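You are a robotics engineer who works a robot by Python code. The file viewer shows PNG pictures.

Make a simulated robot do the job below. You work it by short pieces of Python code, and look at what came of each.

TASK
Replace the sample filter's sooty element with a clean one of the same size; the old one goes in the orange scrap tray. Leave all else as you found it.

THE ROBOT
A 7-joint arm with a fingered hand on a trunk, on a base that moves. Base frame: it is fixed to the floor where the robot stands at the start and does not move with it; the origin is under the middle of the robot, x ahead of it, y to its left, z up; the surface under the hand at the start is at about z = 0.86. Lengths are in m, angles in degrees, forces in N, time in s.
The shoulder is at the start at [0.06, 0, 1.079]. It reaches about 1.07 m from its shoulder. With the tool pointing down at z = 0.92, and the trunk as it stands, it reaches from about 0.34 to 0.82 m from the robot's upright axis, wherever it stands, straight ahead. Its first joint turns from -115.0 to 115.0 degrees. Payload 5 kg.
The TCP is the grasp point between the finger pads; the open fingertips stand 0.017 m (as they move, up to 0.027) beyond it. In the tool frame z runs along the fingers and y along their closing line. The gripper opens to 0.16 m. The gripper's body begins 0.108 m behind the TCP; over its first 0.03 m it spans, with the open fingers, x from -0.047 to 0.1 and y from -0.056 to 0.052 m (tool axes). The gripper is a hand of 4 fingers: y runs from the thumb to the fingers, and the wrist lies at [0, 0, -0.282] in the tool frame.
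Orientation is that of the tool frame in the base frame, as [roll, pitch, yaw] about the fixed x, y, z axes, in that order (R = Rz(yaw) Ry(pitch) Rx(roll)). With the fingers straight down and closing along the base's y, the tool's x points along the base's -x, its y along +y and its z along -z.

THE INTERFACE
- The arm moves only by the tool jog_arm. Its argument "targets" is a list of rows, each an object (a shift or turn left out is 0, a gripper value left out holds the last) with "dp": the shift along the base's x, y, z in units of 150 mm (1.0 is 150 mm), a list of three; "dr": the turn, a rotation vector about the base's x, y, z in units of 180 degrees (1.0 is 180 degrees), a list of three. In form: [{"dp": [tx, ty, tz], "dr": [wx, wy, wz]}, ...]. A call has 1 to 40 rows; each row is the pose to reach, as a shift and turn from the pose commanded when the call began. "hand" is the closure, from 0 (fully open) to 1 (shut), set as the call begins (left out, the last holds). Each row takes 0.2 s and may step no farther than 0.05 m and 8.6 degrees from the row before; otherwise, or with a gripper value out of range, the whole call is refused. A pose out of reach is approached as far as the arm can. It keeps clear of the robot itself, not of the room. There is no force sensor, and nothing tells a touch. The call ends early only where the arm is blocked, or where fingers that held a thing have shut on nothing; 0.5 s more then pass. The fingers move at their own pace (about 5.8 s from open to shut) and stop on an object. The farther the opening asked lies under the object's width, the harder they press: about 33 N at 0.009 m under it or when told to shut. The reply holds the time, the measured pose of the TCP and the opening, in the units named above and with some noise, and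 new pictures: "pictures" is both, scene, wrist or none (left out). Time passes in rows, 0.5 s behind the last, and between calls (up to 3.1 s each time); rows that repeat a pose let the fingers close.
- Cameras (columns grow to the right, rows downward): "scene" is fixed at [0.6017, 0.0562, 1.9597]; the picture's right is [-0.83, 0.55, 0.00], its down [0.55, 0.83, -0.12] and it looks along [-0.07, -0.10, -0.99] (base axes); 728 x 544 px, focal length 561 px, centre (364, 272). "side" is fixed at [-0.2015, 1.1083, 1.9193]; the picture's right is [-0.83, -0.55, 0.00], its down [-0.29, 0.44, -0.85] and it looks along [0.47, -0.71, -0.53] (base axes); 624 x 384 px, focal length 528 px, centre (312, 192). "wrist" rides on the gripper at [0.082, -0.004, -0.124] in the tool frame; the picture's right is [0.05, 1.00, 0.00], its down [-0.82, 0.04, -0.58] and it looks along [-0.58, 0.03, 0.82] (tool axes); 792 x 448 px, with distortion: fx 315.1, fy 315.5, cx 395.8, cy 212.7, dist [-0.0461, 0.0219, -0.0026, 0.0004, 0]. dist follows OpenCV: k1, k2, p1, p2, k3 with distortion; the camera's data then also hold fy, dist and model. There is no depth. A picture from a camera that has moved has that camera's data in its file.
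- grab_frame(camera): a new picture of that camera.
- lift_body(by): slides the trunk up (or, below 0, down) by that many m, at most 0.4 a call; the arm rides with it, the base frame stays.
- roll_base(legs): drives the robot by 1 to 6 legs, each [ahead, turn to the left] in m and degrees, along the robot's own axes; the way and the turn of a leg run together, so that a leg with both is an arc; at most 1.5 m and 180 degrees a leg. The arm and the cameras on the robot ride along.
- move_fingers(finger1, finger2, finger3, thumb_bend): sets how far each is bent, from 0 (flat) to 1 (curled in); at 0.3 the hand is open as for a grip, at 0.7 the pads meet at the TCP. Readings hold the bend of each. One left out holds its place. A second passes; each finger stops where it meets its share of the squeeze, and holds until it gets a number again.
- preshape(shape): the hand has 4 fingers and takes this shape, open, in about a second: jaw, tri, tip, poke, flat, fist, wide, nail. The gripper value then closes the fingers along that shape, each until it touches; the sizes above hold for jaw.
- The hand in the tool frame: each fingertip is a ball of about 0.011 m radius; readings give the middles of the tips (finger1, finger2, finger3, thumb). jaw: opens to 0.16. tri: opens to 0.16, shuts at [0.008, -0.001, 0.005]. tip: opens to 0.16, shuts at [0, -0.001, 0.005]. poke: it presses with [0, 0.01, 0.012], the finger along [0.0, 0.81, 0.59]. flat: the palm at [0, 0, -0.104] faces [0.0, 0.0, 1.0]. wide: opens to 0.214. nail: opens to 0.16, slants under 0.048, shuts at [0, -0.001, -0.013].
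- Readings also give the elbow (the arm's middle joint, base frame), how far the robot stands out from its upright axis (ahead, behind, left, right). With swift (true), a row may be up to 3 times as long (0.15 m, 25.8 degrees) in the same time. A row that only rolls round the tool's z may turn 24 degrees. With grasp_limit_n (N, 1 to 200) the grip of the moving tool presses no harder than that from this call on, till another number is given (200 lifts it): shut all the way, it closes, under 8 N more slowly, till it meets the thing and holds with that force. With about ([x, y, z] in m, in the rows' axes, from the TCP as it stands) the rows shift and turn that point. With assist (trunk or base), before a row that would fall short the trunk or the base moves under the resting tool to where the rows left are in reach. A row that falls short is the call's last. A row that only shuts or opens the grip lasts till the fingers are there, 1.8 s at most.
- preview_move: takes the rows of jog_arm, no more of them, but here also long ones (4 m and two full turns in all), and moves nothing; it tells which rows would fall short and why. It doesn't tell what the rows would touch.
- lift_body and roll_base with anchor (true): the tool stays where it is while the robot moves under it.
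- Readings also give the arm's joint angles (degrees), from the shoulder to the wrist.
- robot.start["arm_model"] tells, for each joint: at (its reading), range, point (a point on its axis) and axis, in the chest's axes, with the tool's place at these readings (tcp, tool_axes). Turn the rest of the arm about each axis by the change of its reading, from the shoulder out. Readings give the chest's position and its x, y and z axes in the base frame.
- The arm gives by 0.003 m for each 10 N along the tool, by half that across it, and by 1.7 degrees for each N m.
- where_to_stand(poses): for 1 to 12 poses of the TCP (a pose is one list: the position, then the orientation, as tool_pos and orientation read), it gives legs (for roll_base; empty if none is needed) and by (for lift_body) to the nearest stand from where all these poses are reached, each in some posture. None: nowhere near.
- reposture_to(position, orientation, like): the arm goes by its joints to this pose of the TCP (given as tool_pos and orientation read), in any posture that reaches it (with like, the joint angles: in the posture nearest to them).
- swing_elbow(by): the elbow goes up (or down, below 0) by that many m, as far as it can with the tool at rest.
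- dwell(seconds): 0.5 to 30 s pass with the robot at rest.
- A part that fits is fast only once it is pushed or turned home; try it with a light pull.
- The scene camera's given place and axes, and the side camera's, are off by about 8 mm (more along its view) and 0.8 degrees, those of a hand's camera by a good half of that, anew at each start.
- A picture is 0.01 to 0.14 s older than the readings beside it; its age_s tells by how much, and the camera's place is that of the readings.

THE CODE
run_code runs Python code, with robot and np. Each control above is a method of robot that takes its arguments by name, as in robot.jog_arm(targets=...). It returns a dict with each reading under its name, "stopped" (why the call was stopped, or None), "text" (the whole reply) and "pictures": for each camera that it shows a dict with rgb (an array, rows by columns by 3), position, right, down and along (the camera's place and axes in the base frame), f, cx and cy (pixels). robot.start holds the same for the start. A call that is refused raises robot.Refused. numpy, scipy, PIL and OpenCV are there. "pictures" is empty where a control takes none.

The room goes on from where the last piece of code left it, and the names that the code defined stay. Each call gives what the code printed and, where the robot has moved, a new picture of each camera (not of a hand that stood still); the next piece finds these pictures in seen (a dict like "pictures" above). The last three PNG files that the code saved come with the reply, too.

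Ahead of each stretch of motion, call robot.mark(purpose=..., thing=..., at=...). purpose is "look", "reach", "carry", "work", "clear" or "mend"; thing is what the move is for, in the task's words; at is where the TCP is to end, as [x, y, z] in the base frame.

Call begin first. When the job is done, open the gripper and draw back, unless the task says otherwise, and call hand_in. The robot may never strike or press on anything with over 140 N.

Request:
begin()

```text
The code runs in /workdir/runs/start0.
time: 0.0
tool_pos: [0.2826, -0.4664, 1.0759]
orientation: [180.0, 0.0, 180.0]
opening: 0.16
shape: jaw
bend: [0.3, 0.3, 0.3, 0.3]
fingertips: [[0.0299, 0.0901, 0.0066], [0.0004, 0.0897, 0.0069], [-0.0303, 0.0906, 0.0071], [-0.0001, -0.0916, 0.0038]]
joint angles: [90.0, 15.6, 30.7, 94.7, -33.1, 85.4, -172.5]
elbow: [0.0794, -0.1359, 1.4433]
trunk travel left (down, up): [-0.688, 0.302]
robot x, y, heading: [-0.0013, 0.0008, 0.0]
stands out: [0.344, 0.302, 0.345, 0.574]
chest position: [0.0001, -0.0004, 1.0789]
chest axes: [[1.0, 0.0, 0.0], [0.0, 1.0, 0.0001], [0.0, -0.0001, 1.0]]
at 0 s; pictures: scene, wrist, side
```

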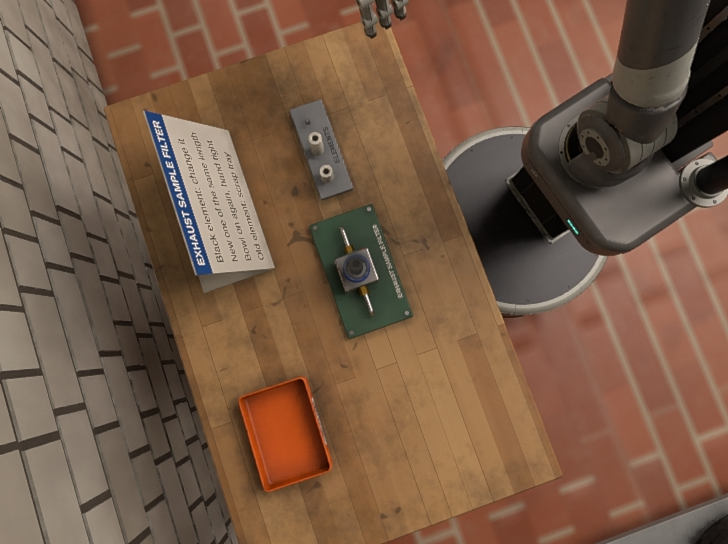

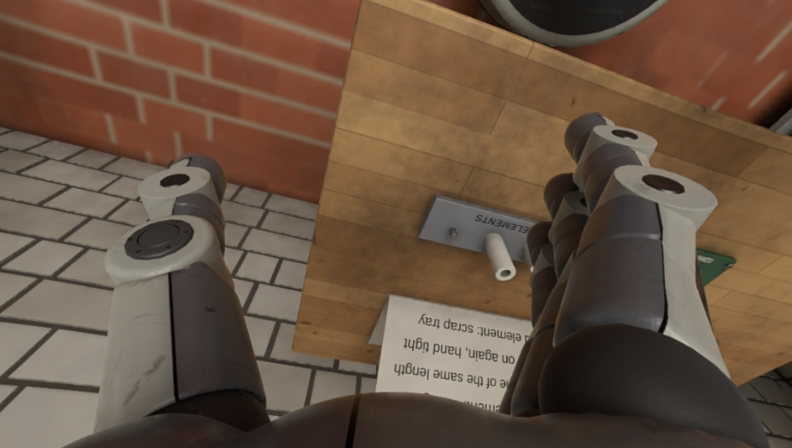

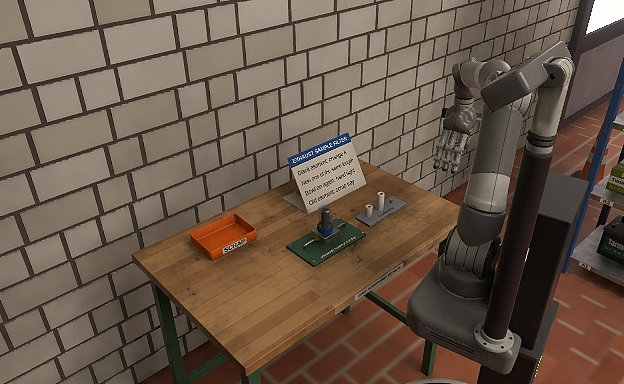

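```python
from PIL import Image
import cv2, json
print(robot.start.keys())
print({k:v for k,v in robot.start.items() if k not in('pictures',)})
P=robot.start['pictures']
for k,v in P.items():
    print(k,{a:b for a,b in v.items() if a!='rgb'})
def crop(p,box,s,name):
    im=Image.fromarray(p['rgb'] if isinstance(p,dict) else p).crop(box)
    im=im.resize((im.width*s,im.height*s),Image.BICUBIC); im.save(name)
crop(P['scene'],(280,80,430,350),4,'a.png')
crop(P['side'],(270,120,420,280),6,'b.png')
crop(P['wrist'],(380,170,580,320),5,'c.png')
```

```text
dict_keys(['stopped', 'text', 'time', 'tool_pos', 'orientation', 'opening', 'shape', 'bend', 'fingertips', 'joint angles', 'elbow', 'trunk travel left (down, up)', 'robot x, y, heading', 'stands out', 'chest position', 'chest axes', 'pictures', 'arm_model'])
{'stopped': None, 'text': 'time: 0.0\ntool_pos: [0.2826, -0.4664, 1.0759]\norientation: [180.0, 0.0, 180.0]\nopening: 0.16\nshape: jaw\nbend: [0.3, 0.3, 0.3, 0.3]\nfingertips: [[0.0299, 0.0901, 0.0066], [0.0004, 0.0897, 0.0069], [-0.0303, 0.0906, 0.0071], [-0.0001, -0.0916, 0.0038]]\njoint angles: [90.0, 15.6, 30.7, 94.7, -33.1, 85.4, -172.5]\nelbow: [0.0794, -0.1359, 1.4433]\ntrunk travel left (down, up): [-0.688, 0.302]\nrobot x, y, heading: [-0.0013, 0.0008, 0.0]\nstands out: [0.344, 0.302, 0.345, 0.574]\nchest position: [0.0001, -0.0004, 1.0789]\nchest axes: [[1.0, 0.0, 0.0], [0.0, 1.0, 0.0001], [0.0, -0.0001, 1.0]]', 'time': 0.0, 'tool_pos': [0.2826, -0.4664, 1.0759], 'orientation': [180.0, 0.0, 180.0], 'opening': 0.16, 'shape': 'jaw', 'bend': [0.3, 0.3, 0.3, 0.3], 'fingertips': [[0.0299, 0.0901, 0.0066], [0.0004, 0.0897, 0.0069], [-0.0303, 0.0906, 0.0071], [-0.0001, -0.0916, 0.0038]], 'joint angles': [90.0, 15.6, 30.7, 94.7, -33.1, 85.4, -172.5], 'elbow': [0.0794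, -0.1359, 1.4433], 'trunk travel left (down, up)': [-0.688, 0.302], 'robot x, y, heading': [-0.0013, 0.0008, 0.0], 'stands out': [0.344, 0.302, 0.345, 0.574], 'chest position': [0.0001, -0.0004, 1.0789], 'chest axes': [[1.0, 0.0, 0.0], [0.0, 1.0, 0.0001], [0.0, -0.0001, 1.0]], 'arm_model': {'at': [90.0, 15.64, 30.69, 94.68, -33.1, 85.44, -172.46], 'range': [[-112.0, 112.0], [-18.0, 155.0], [-147.0, 147.0], [2.0, 147.0], [-164.0, 164.0], [-164.0, 164.0], [-172.0, 172.0]], 'point': [[0.06, 0.0001, -0.0999], [0.06, 0.0001, 0.0001], [0.06, -0.0312, 0.1118], [0.0802, -0.1369, 0.3635], [0.1458, -0.2513, 0.3617], [0.2818, -0.466, 0.279], [0.2818, -0.466, 0.209]], 'axis': [[0.0, -0.0001, -1.0], [1.0, 0.0, 0.0], [0.0, -0.2696, 0.963], [0.86, 0.4915, 0.1376], [0.5087, -0.8034, -0.3096], [0.8586, 0.1137, -0.4999], [0.0003, 0.0, -1.0]], 'slides': [False, False, False, False, False, False, False], 'tcp': [0.2819, -0.466, -0.0028], 'tool_axes': [[-1.0, 0.0, -0.0003], [0.0, 1.0, 0.0], [0.0003, 0.0, -1.0]]}}
scene {'position': array([0.6017, 0.0562, 1.9597]), 'right': array([-0.834 ,  0.5518,  0.    ]), 'down': array([ 0.5475,  0.8274, -0.125 ]), 'along': array([-0.069 , -0.1042, -0.9922]), 'f': 561.2, 'cx': 364.0, 'cy': 272.0, 'age_s': 0.052}
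wrist {'position': array([ 0.1991, -0.4707,  1.1997]), 'right': array([-5.210e-02,  9.987e-01, -7.000e-04]), 'down': array([0.8146, 0.0429, 0.5784]), 'along': array([ 0.5776,  0.0295, -0.8157]), 'f': 315.1, 'cx': 395.8, 'cy': 212.7, 'fy': 315.5, 'dist': array([-0.0461,  0.0219, -0.0026,  0.0004,  0.    ]), 'model': 'radial', 'age_s': 0.024}
side {'position': array([-0.2015,  1.1083,  1.9193]), 'right': array([-0.8349, -0.5504,  0.    ]), 'down': array([-0.2926,  0.4438, -0.847 ]), 'along': array([ 0.4662, -0.7072, -0.5316]), 'f': 527.5, 'cx': 312.0, 'cy': 192.0, 'age_s': 0.051}
at 0 s; pictures: a.png, b.png, c.png
```

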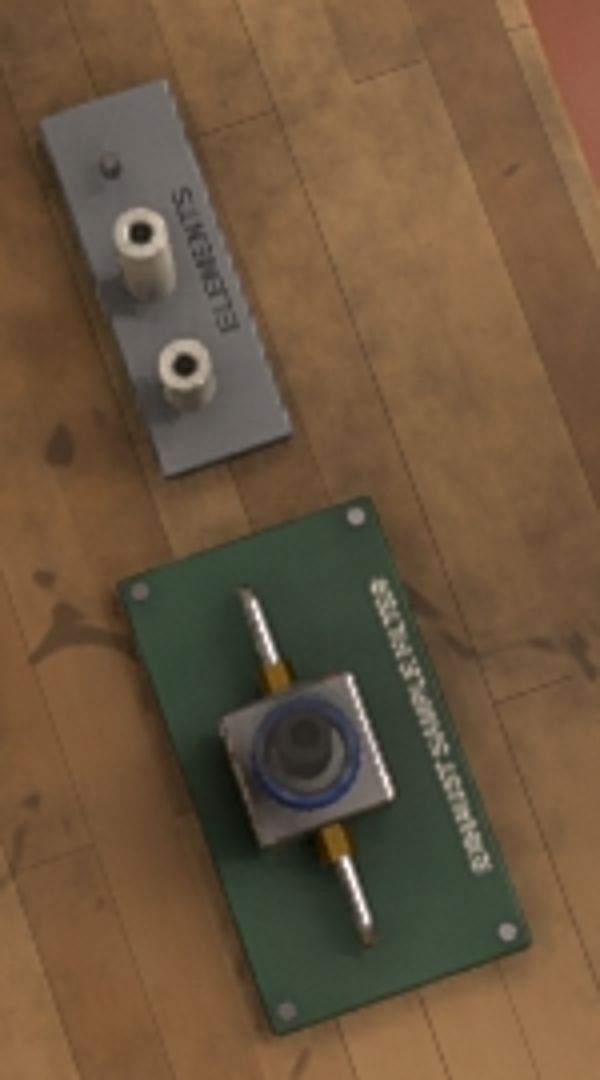

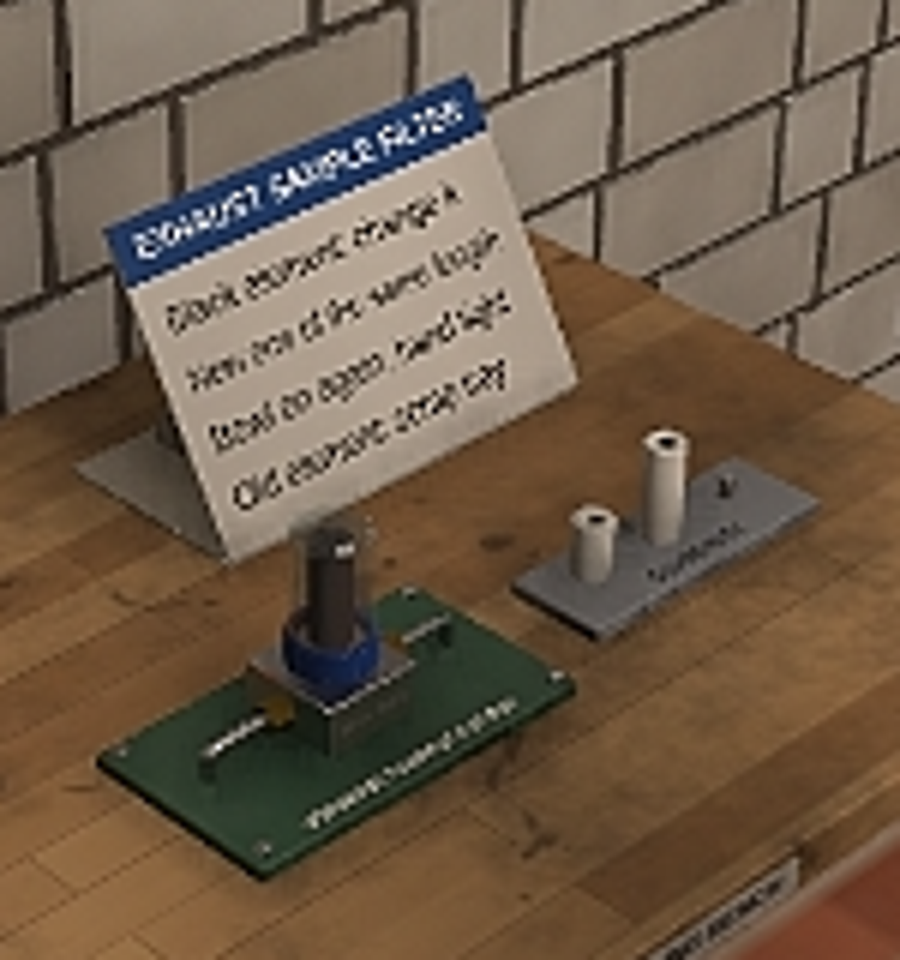

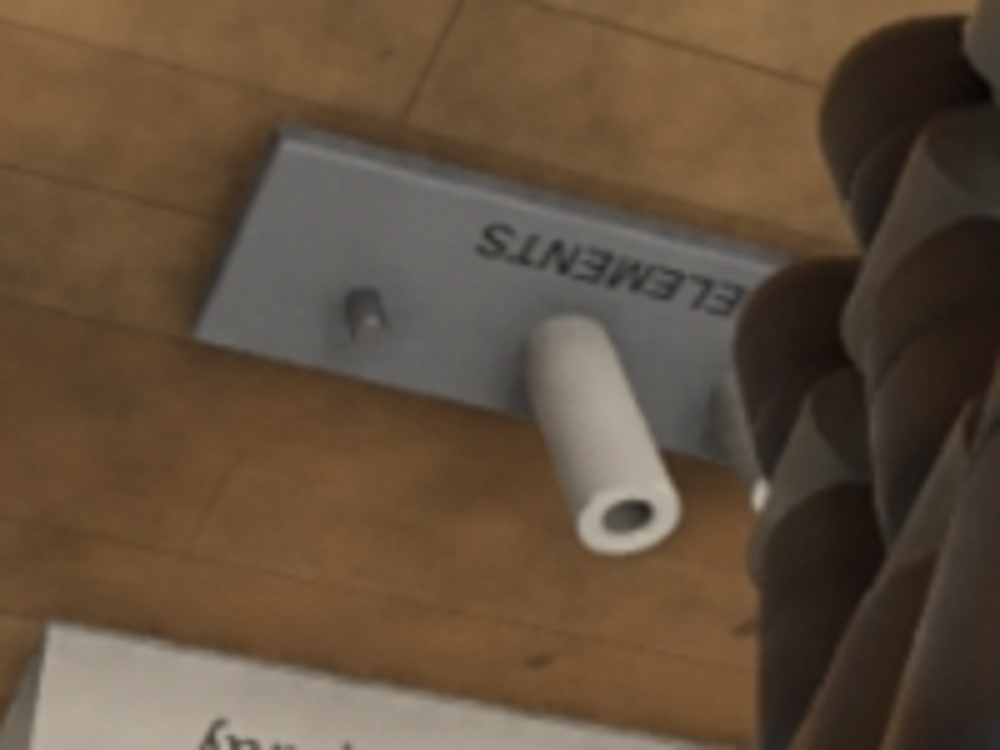

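```python
def grab(cam,n=1):
    fs=[]
    for i in range(n):
        r=robot.grab_frame(camera=cam); p=r['pictures'][cam]; fs.append(p['rgb'].astype(np.float32))
    q=dict(p); q['rgb']=np.clip(np.mean(fs,0),0,255).astype(np.uint8); q['f32']=np.mean(fs,0)
    return q
S0=grab('scene',8); D0=grab('side',8); W0=grab('wrist',4)
def crop(p,box,s,name,gain=1.0,gamma=1.0):
    a=p['rgb'] if isinstance(p,dict) else p
    a=(np.clip((a/255.*gain),0,1)**gamma*255).astype(np.uint8)
    im=Image.fromarray(a).crop(box)
    im=im.resize((im.width*s,im.height*s),Image.LANCZOS); im.save(name)
crop(S0,(320,220,400,320),10,'a.png',1.5)
crop(D0,(300,180,410,260),10,'b.png',1.5)
crop(S0,(285,95,365,205),10,'c.png',1.3)
print(S0['position'],D0['position'],W0['position'])
```

```text
[0.6017 0.0562 1.9597] [-0.2015  1.1083  1.9193] [ 0.1991 -0.4707  1.1997]
at 0 s; pictures: a.png, b.png, c.png
```

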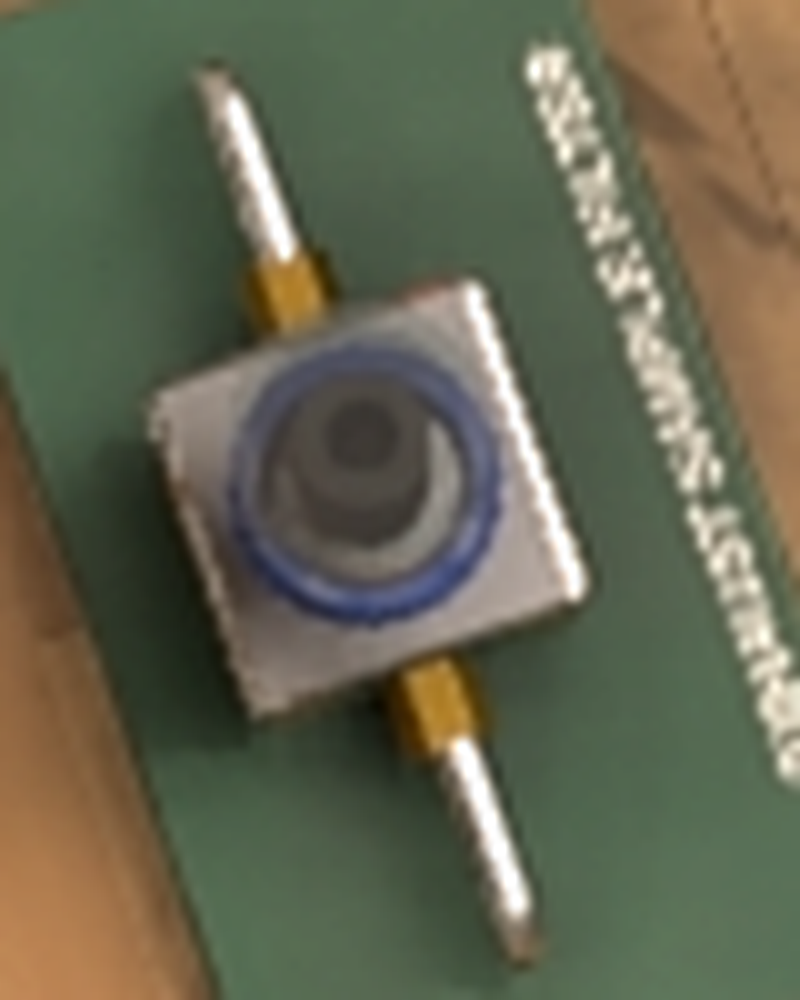

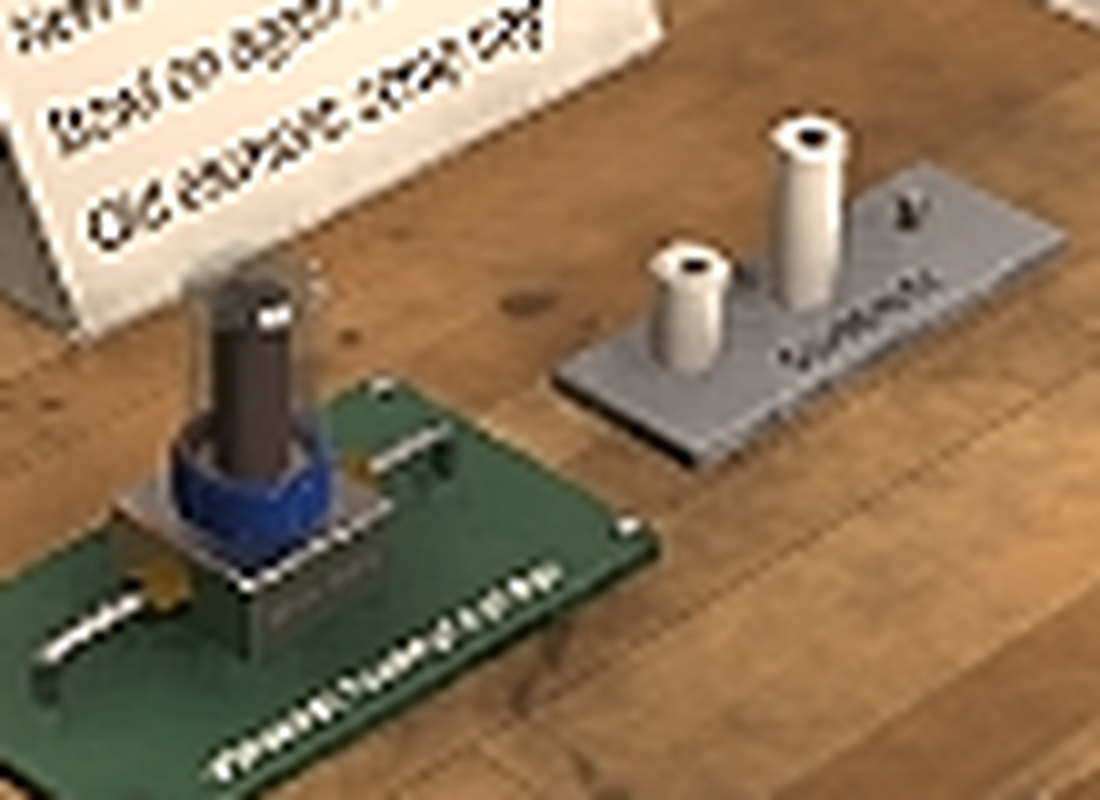

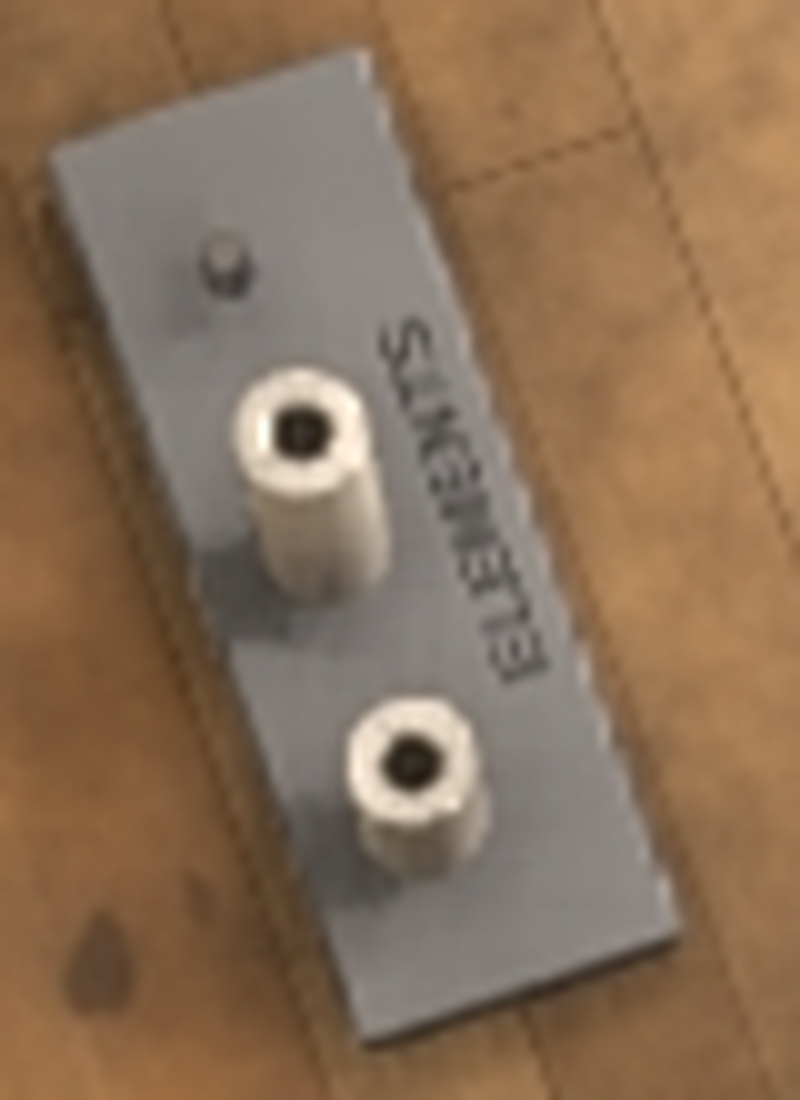

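```python
from scipy.spatial.transform import Rotation as Rot
def ray(p,u,v):
    if 'dist' in p:
        K=np.array([[p['f'],0,p['cx']],[0,p['fy'],p['cy']],[0,0,1]])
        x,y=cv2.undistortPoints(np.array([[[u,v]]],float),K,np.array(p['dist']))[0,0]
    else:
        x=(u-p['cx'])/p['f']; y=(v-p['cy'])/p['f']
    d=p['right']*x+p['down']*y+p['along']
    return np.array(p['position']),d/np.linalg.norm(d)
def proj(p,X):
    X=np.atleast_2d(X)-p['position']
    c=np.stack([X@p['right'],X@p['down'],X@p['along']],1)
    if 'dist' in p:
        K=np.array([[p['f'],0,p['cx']],[0,p['fy'],p['cy']],[0,0,1]])
        return cv2.projectPoints(c,np.zeros(3),np.zeros(3),K,np.array(p['dist']))[0][:,0]
    return c[:,:2]/c[:,2:]*p['f']+[p['cx'],p['cy']]
def onz(p,u,v,z):
    o,d=ray(p,u,v); return o+d*(z-o[2])/d[2]
def tri(*obs):
    A=np.zeros((3,3));b=np.zeros(3);R=[]
    for p,u,v in obs:
        o,d=ray(p,u,v);M=np.eye(3)-np.outer(d,d);A+=M;b+=M@o;R.append((o,M))
    X=np.linalg.solve(A,b)
    return X.round(4),[round(float(np.linalg.norm(M@(X-o))),4) for o,M in R]
np.set_printoptions(suppress=True,precision=4,linewidth=150)
F={
'long_top':[(S0,315.2,138.2),(D0,381.1,193.8),(W0,380+628/5,170+515/5)],
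'short_top':[(S0,326.2,171.2),(D0,369.1,206.5)],
'peg_top':[(S0,307.5,120.3),(D0,391,200.5),(W0,380+370/5,170+325/5)],
'rackA':[(S0,290.2,110.5),(D0,392.5,196.2),(W0,380+194/5,170+337/5)],
'rackB':[(S0,321.5,99.7),(D0,407,203.3),(W0,380+282/5,170+135/5)],
'rackC':[(S0,353,187.7),(D0,370,225.6)],
'rackD':[(S0,321.3,198.8),(D0,355.3,217.5)],
'blockA':[(S0,334.8,260),],
'blockB':[(S0,368,247.6),(D0,339.2,230.4)],
'blockC':[(S0,379,279.8),(D0,324.6,238.7)],
'blockD':[(S0,345.4,292),(D0,311.6,230.2)],
'screwB':[(S0,280+356/4,80+516/4),(D0,362.8,232.6)],
'screwA':[(S0,280+140/4,80+592/4),(D0,338,218.7)],
'screwC':[(S0,280+508/4,80+932/4),(D0,270+263/6,120+849/6)],
'screwD':[(S0,280+287/4,80+1011/4),(D0,270+122/6,120+751/6)],
'oldtop':[(S0,356.2,263),(D0,325.2,210)],
}
for k,o in F.items():
    if len(o)>1: print(k,tri(*o[:2]), tri(*o) if len(o)>2 else '', tri(o[0],o[2]) if len(o)>2 else '')
for n,uv in dict(t1=(107,105),t2=(561,476),tray=(286,434),signA=(144,110),signB=(197,275),signC=(274,268),signD=(229,129)).items():
    print(n,onz(S0,*uv,0.86))
print(tri((S0,144,110),(D0,270+466/6,120+72/6)),tri((S0,197,275),(D0,270+103/6,120+231/6)),tri((S0,274,268),(D0,270+231/6,120+565/6)))
crop(D0,(120,150,470,384),3,'a.png',1.3)
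crop(W0,(0,0,792,448),2,'b.png',1.3)
```

```text
long_top (array([ 0.4602, -0.322 ,  0.9315]), [0.0072, 0.0072]) (array([ 0.4625, -0.3231,  0.9337]), [0.0072, 0.0083, 0.0057]) (array([ 0.4684, -0.3204,  0.9318]), [0.004, 0.004])
short_top (array([ 0.475 , -0.2638,  0.9054]), [0.0073, 0.0073])  
peg_top (array([ 0.4459, -0.3819,  0.8761]), [0.0067, 0.0067]) (array([ 0.4483, -0.3806,  0.8813]), [0.006, 0.009, 0.0065]) (array([ 0.4539, -0.3786,  0.8808]), [0.0036, 0.0036])
rackA (array([ 0.4614, -0.4241,  0.8661]), [0.0083, 0.0083]) (array([ 0.4637, -0.4236,  0.8704]), [0.008, 0.01, 0.0065]) (array([ 0.4703, -0.4217,  0.868 ]), [0.0045, 0.0045])
rackB (array([ 0.3956, -0.4079,  0.8671]), [0.0083, 0.0083]) (array([ 0.3985, -0.4081,  0.8703]), [0.0079, 0.0102, 0.0067]) (array([ 0.4048, -0.4059,  0.867 ]), [0.0044, 0.0044])
rackC (array([ 0.444 , -0.2177,  0.8643]), [0.0072, 0.0072])  
rackD (array([ 0.5099, -0.2334,  0.8638]), [0.0067, 0.0067])  
blockB (array([ 0.4913, -0.0932,  0.9021]), [0.0056, 0.0056])  
blockC (array([ 0.508 , -0.0303,  0.9015]), [0.0058, 0.0058])  
blockD (array([ 0.5719, -0.0477,  0.8984]), [0.0082, 0.0082])  
screwB (array([ 0.4421, -0.1624,  0.8697]), [0.0073, 0.0073])  
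screwA (array([ 0.5532, -0.189 ,  0.8684]), [0.0063, 0.0063])  
screwC (array([0.4958, 0.051 , 0.8702]), [0.006, 0.006])  
screwD (array([0.6055, 0.0233, 0.8692]), [0.0067, 0.0067])  
oldtop (array([ 0.5319, -0.0709,  0.9797]), [0.0053, 0.0053])  
t1 [ 0.7744 -0.6383  0.86  ]
t2 [0.4292 0.4698 0.86  ]
tray [0.8209 0.1182 0.86  ]
signA [ 0.7166 -0.5872  0.86  ]
signB [ 0.8034 -0.2362  0.86  ]
signC [ 0.6692 -0.1641  0.86  ]
signD [ 0.5927 -0.4565  0.86  ]
(array([ 0.6927, -0.484 ,  1.0439]), [0.0062, 0.0062]) (array([ 0.7656, -0.1913,  1.0417]), [0.0057, 0.0057]) (array([ 0.6637, -0.1689,  0.8576]), [0.0071, 0.0071])
at 0 s; pictures: a.png, b.png
```

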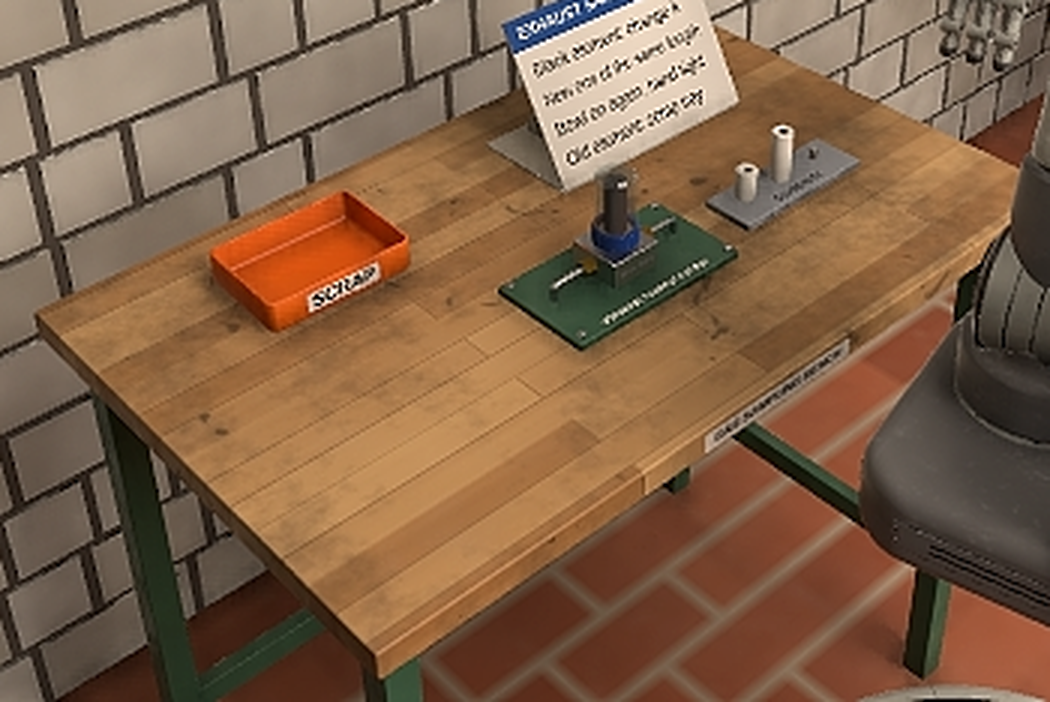

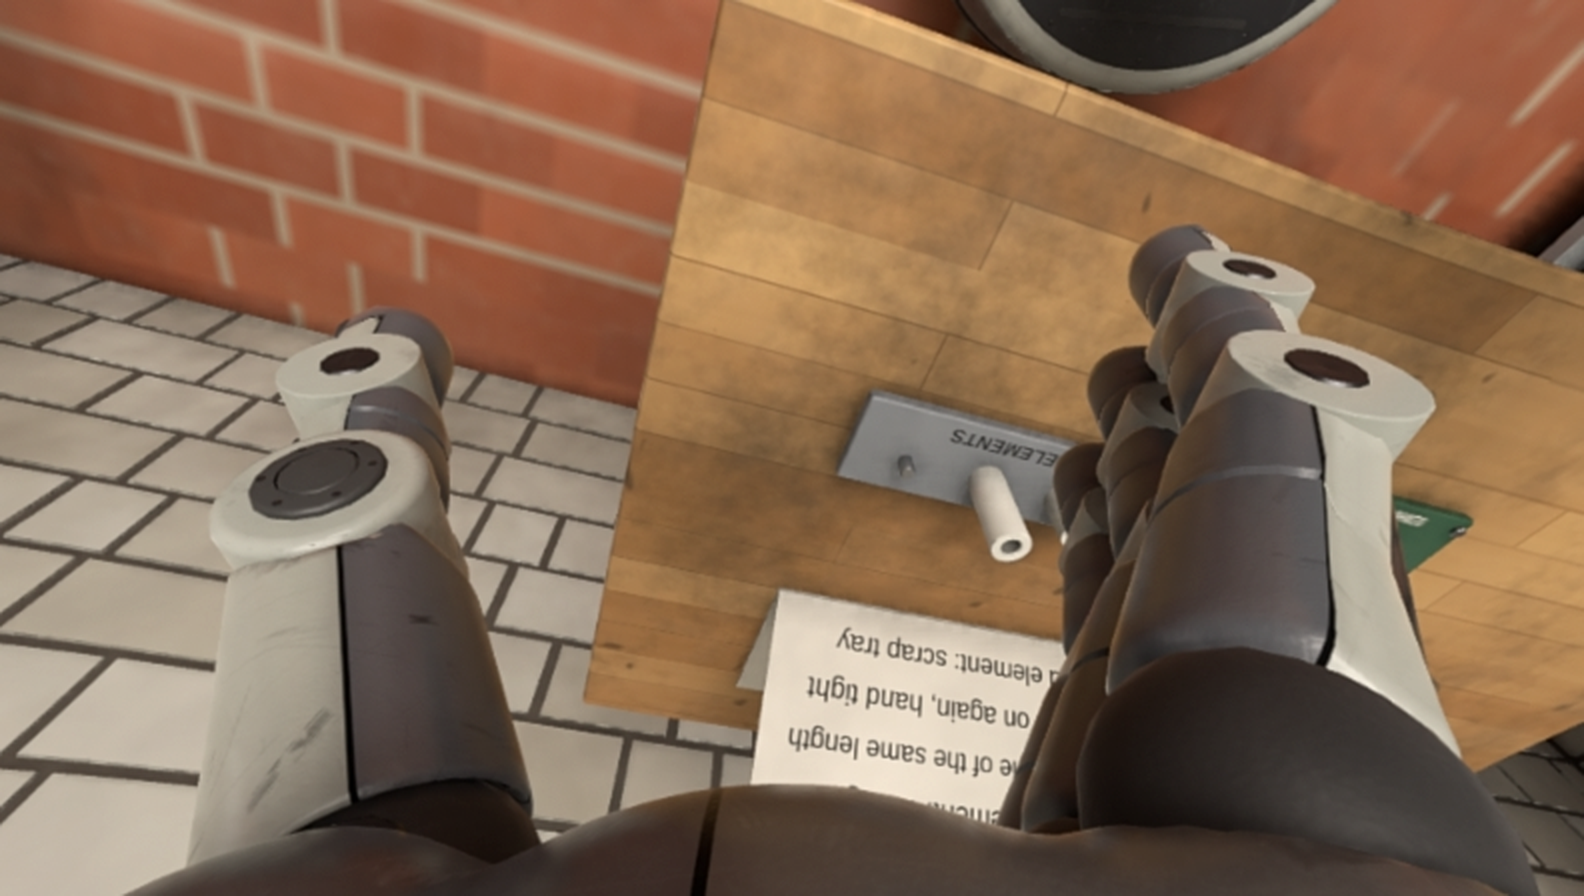

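```python
def Ryaw(yaw): return Rot.from_euler('xyz',[180,0,yaw],degrees=True)
cmd=dict(p=np.array([0.2820,-0.4662,1.0760]),yaw=180.0)
LOG=[]
def mkrows(pts):
    rows=[]
    for p in pts:
        dy=p[3]-cmd['yaw']
        rows.append(dict(dp=[float(x) for x in (np.array(p[:3])-cmd['p'])/0.15],dr=[0,0,float(dy/180)]))
    return rows
pts=[[0.282+(0.533-0.282)*s,-0.466+(0.396)*s,1.076-0.02*s,180-270*s] for s in np.linspace(0,1,13)[1:]]
r=robot.preview_move(targets=mkrows(pts)); print(r)
r=robot.grab_frame(camera='wrist'); print(r['text'], r.keys())
```

```text
{'stopped': None, 'text': 'every row is in reach\nfingertips at the last pose, as now bent (base frame): [[0.443, -0.1, 1.049], [0.443, -0.07, 1.049], [0.443, -0.04, 1.049], [0.625, -0.07, 1.052]]', 'every row is in reach': '', 'fingertips at the last pose, as now bent (base frame)': [[0.443, -0.1, 1.049], [0.443, -0.07, 1.049], [0.443, -0.04, 1.049], [0.625, -0.07, 1.052]], 'pictures': {}}
taken dict_keys(['stopped', 'text', 'taken', 'pictures'])
at 0 s; pictures: scene, wrist, side
```

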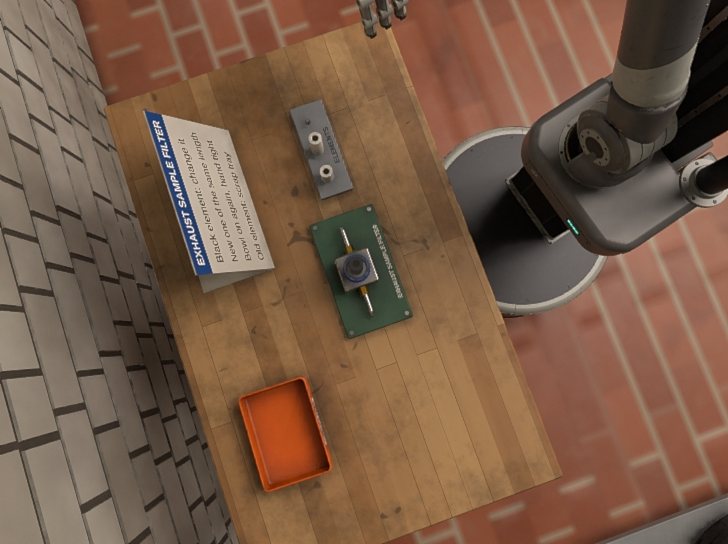

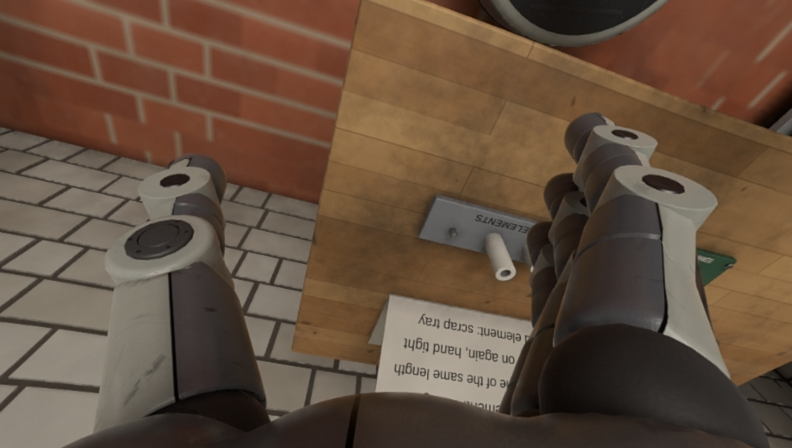

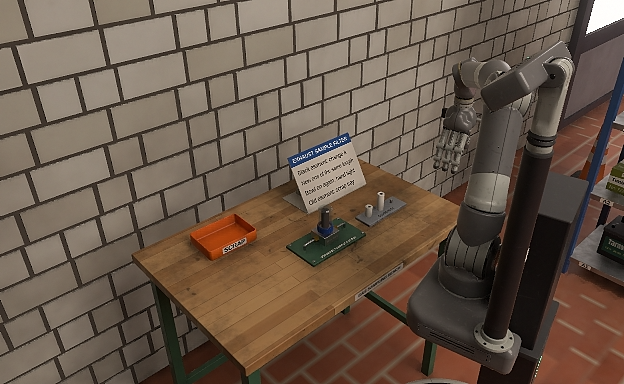

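```python
VIEWS={'W0':(W0,robot.start)}
def show(r):
    print({k:r.get(k) for k in ('stopped','time','tool_pos','orientation','opening','bend','joint angles')}); print('  tips',r.get('fingertips'),'chest',r.get('chest position'),'cmd',cmd)
def path(wps,v=0.04,w=8.3,ease=True):
    """rows through waypoints (x,y,z,yaw) with step limits v (m) and w (deg)"""
    P_=np.array([[*cmd['p'],cmd['yaw']]]+[list(x) for x in wps],float)
    d=np.diff(P_,axis=0)
    L=np.maximum(np.linalg.norm(d[:,:3],axis=1)/v,np.abs(d[:,3])/w)
    c=np.r_[0,np.cumsum(L)]; T=c[-1]
    n=max(1,int(np.ceil(T-1e-9)))
    if ease and T>1:
        n=int(np.ceil(T+1.0)); wt=np.ones(n); wt[0]=wt[-1]=0.5
    else: wt=np.ones(n)
    s=np.cumsum(wt)/wt.sum()*T
    return np.stack([np.interp(s,c,P_[:,i]) for i in range(4)],1)
def run(pts,name=None,**kw):
    r=robot.jog_arm(targets=mkrows(pts),**kw)
    if r['stopped'] is None:
        cmd['p']=np.array(pts[-1][:3],float); cmd['yaw']=float(pts[-1][3])
    else: print('STOPPED',r['text'])
    LOG.append((dict(cmd),r)); show(r)
    if name: VIEWS[name]=(grab('wrist',2),r)
    return r
robot.mark(purpose='reach',thing='filter bowl',at=[0.533,-0.07,0.93])
r=run(path([[0.43,-0.30,1.055,100]]),'W1')
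if r['stopped'] is None:
    r=run(path([[0.515,-0.11,1.05,10]]),'W2')
print(r['text'])
crop(VIEWS['W1'][0],(0,0,792,448),2,'a.png',1.3)
crop(VIEWS['W2'][0],(0,0,792,448),2,'b.png',1.3)
```

```text
{'stopped': None, 'time': 2.6, 'tool_pos': [0.429, -0.2984, 1.055], 'orientation': [-179.9, 0.0, 100.1], 'opening': 0.16, 'bend': [0.3, 0.3, 0.3, 0.3], 'joint angles': [65.0, 9.9, 29.0, 104.4, -27.7, 79.3, -67.0]}
  tips [[0.0296, 0.0905, 0.006], [-0.0005, 0.0898, 0.0059], [-0.0302, 0.09, 0.0065], [-0.0001, -0.0916, 0.0038]] chest [0.0001, -0.0002, 1.079] cmd {'p': array([ 0.43 , -0.3  ,  1.055]), 'yaw': 100.0}
{'stopped': None, 'time': 5.4, 'tool_pos': [0.5155, -0.1114, 1.0505], 'orientation': [179.8, 0.2, 10.0], 'opening': 0.16, 'bend': [0.3, 0.3, 0.3, 0.3], 'joint angles': [43.1, 9.5, 32.7, 105.9, -28.0, 78.4, 49.4]}
  tips [[0.0296, 0.0905, 0.006], [-0.0005, 0.0898, 0.0059], [-0.0302, 0.09, 0.0065], [-0.0001, -0.0916, 0.0038]] chest [0.0001, -0.0003, 1.0787] cmd {'p': array([ 0.515, -0.11 ,  1.05 ]), 'yaw': 10.0}
time: 5.4
tool_pos: [0.5155, -0.1114, 1.0505]
orientation: [179.8, 0.2, 10.0]
opening: 0.16
shape: jaw
bend: [0.3, 0.3, 0.3, 0.3]
fingertips: [[0.0296, 0.0905, 0.006], [-0.0005, 0.0898, 0.0059], [-0.0302, 0.09, 0.0065], [-0.0001, -0.0916, 0.0038]]
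joint angles: [43.1, 9.5, 32.7, 105.9, -28.0, 78.4, 49.4]
elbow: [0.1458, -0.0496, 1.4535]
joints allow a turn about the tool's z of: [120.0, -240.0]
trunk travel left (down, up): [-0.688, 0.302]
robot x, y, heading: [-0.0013, 0.0008, 0.0]
stands out: [0.621, 0.302, 0.345, 0.345]
chest position: [0.0001, -0.0003, 1.0787]
chest axes: [[1.0, 0.0, 0.0], [0.0, 1.0, 0.0], [0.0, 0.0, 1.0]]
at 5 s; pictures: scene, wrist, side, a.png, b.png
```

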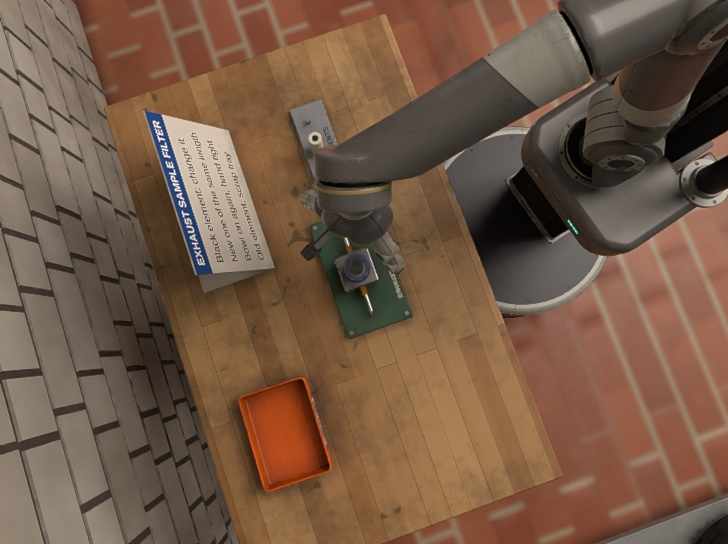

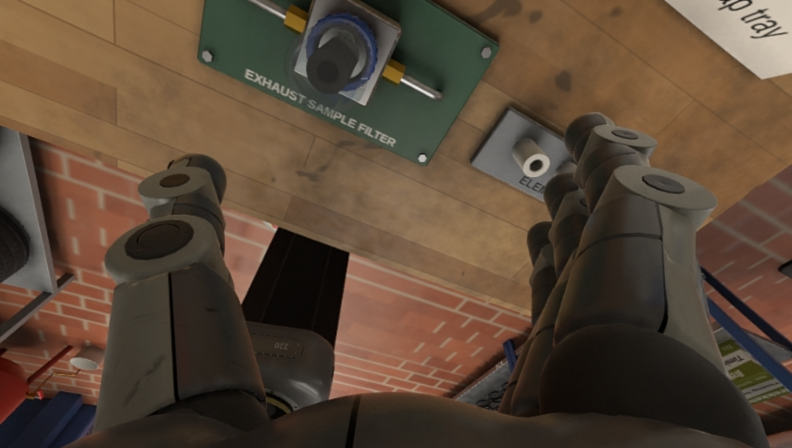

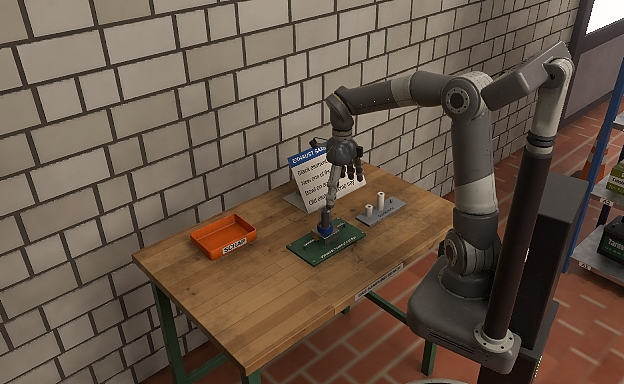

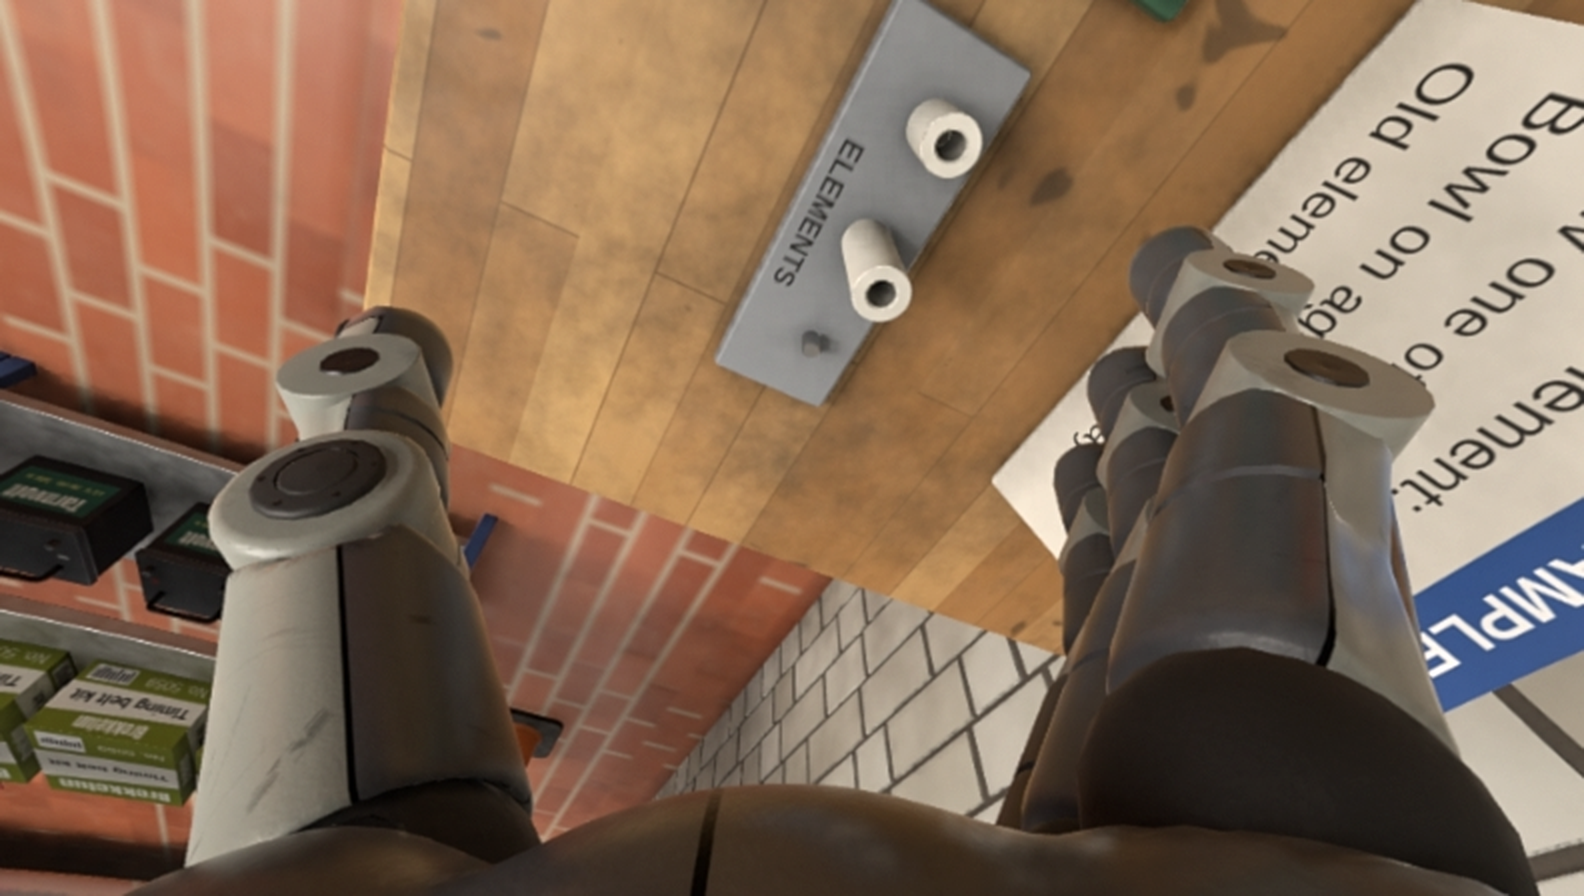

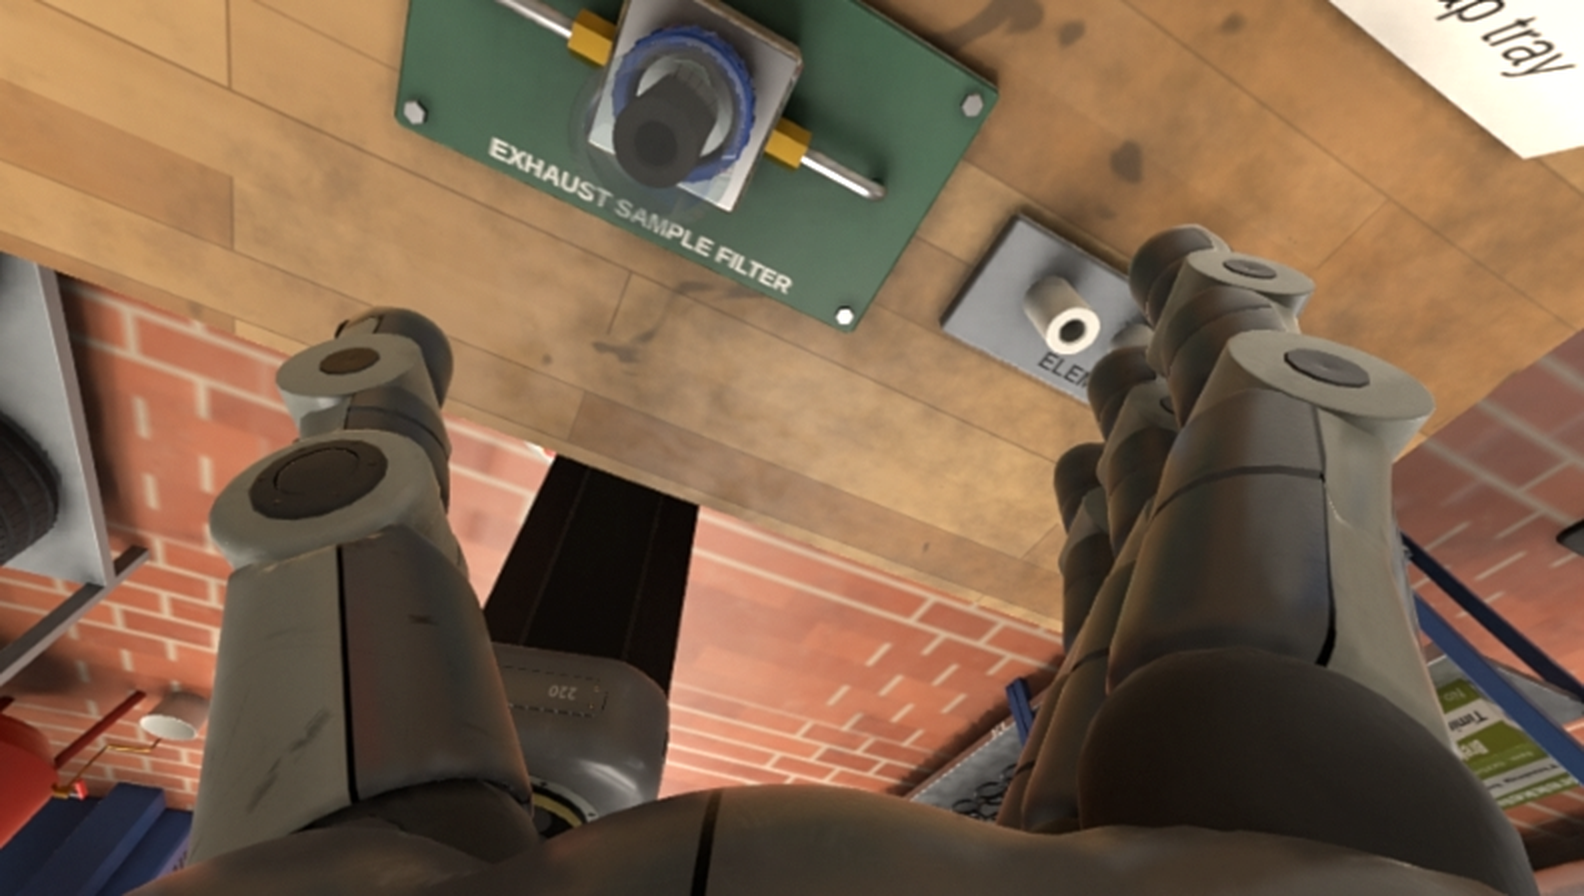

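```python
W1=VIEWS['W1'][0];W2=VIEWS['W2'][0]
print(tri((S0,356.2,263),(D0,325.2,210),(W2,656/2,144/2)))
print(tri((W0,505.6,273),(W1,440.5,146.3)),tri((W1,475,72),(W2,536,165)))
S2=grab('scene',4);D2=grab('side',4)
robot.mark(purpose='reach',thing='filter bowl',at=[0.533,-0.07,0.93])
r=run(path([[0.535,-0.070,1.035,-90]]),'W3',hand=0.4)
print(r['text'])
W3=VIEWS['W3'][0]
crop(W3,(0,0,792,448),2,'a.png',1.3)
crop(W2,(270,0,420,120),8,'b.png',1.6)
```

```text
(array([ 0.5373, -0.0688,  0.9777]), [0.0016, 0.0111, 0.0116])
(array([ 0.4747, -0.3189,  0.9261]), [0.0025, 0.0025]) (array([ 0.4884, -0.2586,  0.8977]), [0.0012, 0.0012])
{'stopped': None, 'time': 8.7, 'tool_pos': [0.5354, -0.07, 1.0346], 'orientation': [179.8, 0.1, -90.2], 'opening': 0.0941, 'bend': [0.46, 0.46, 0.46, 0.47], 'joint angles': [30.4, 11.5, 24.9, 105.3, -26.8, 76.2, 155.1]}
  tips [[0.0299, 0.0573, 0.006], [0.0001, 0.0579, 0.006], [-0.0308, 0.0574, 0.0057], [0.0005, -0.0613, 0.0036]] chest [0.0002, -0.0004, 1.0791] cmd {'p': array([ 0.535, -0.07 ,  1.035]), 'yaw': -90.0}
time: 8.7
tool_pos: [0.5354, -0.07, 1.0346]
orientation: [179.8, 0.1, -90.2]
opening: 0.0941
shape: jaw
bend: [0.46, 0.46, 0.46, 0.47]
fingertips: [[0.0299, 0.0573, 0.006], [0.0001, 0.0579, 0.006], [-0.0308, 0.0574, 0.0057], [0.0005, -0.0613, 0.0036]]
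joint angles: [30.4, 11.5, 24.9, 105.3, -26.8, 76.2, 155.1]
elbow: [0.1658, -0.041, 1.4513]
joints allow a turn about the tool's z of: [20.0, -350.0]
trunk travel left (down, up): [-0.688, 0.302]
robot x, y, heading: [-0.0013, 0.0008, 0.0]
stands out: [0.63, 0.302, 0.345, 0.345]
chest position: [0.0002, -0.0004, 1.0791]
chest axes: [[1.0, 0.0, -0.0001], [0.0, 1.0, 0.0001], [0.0001, -0.0001, 1.0]]
at 9 s; pictures: scene, wrist, side, a.png, b.png
```

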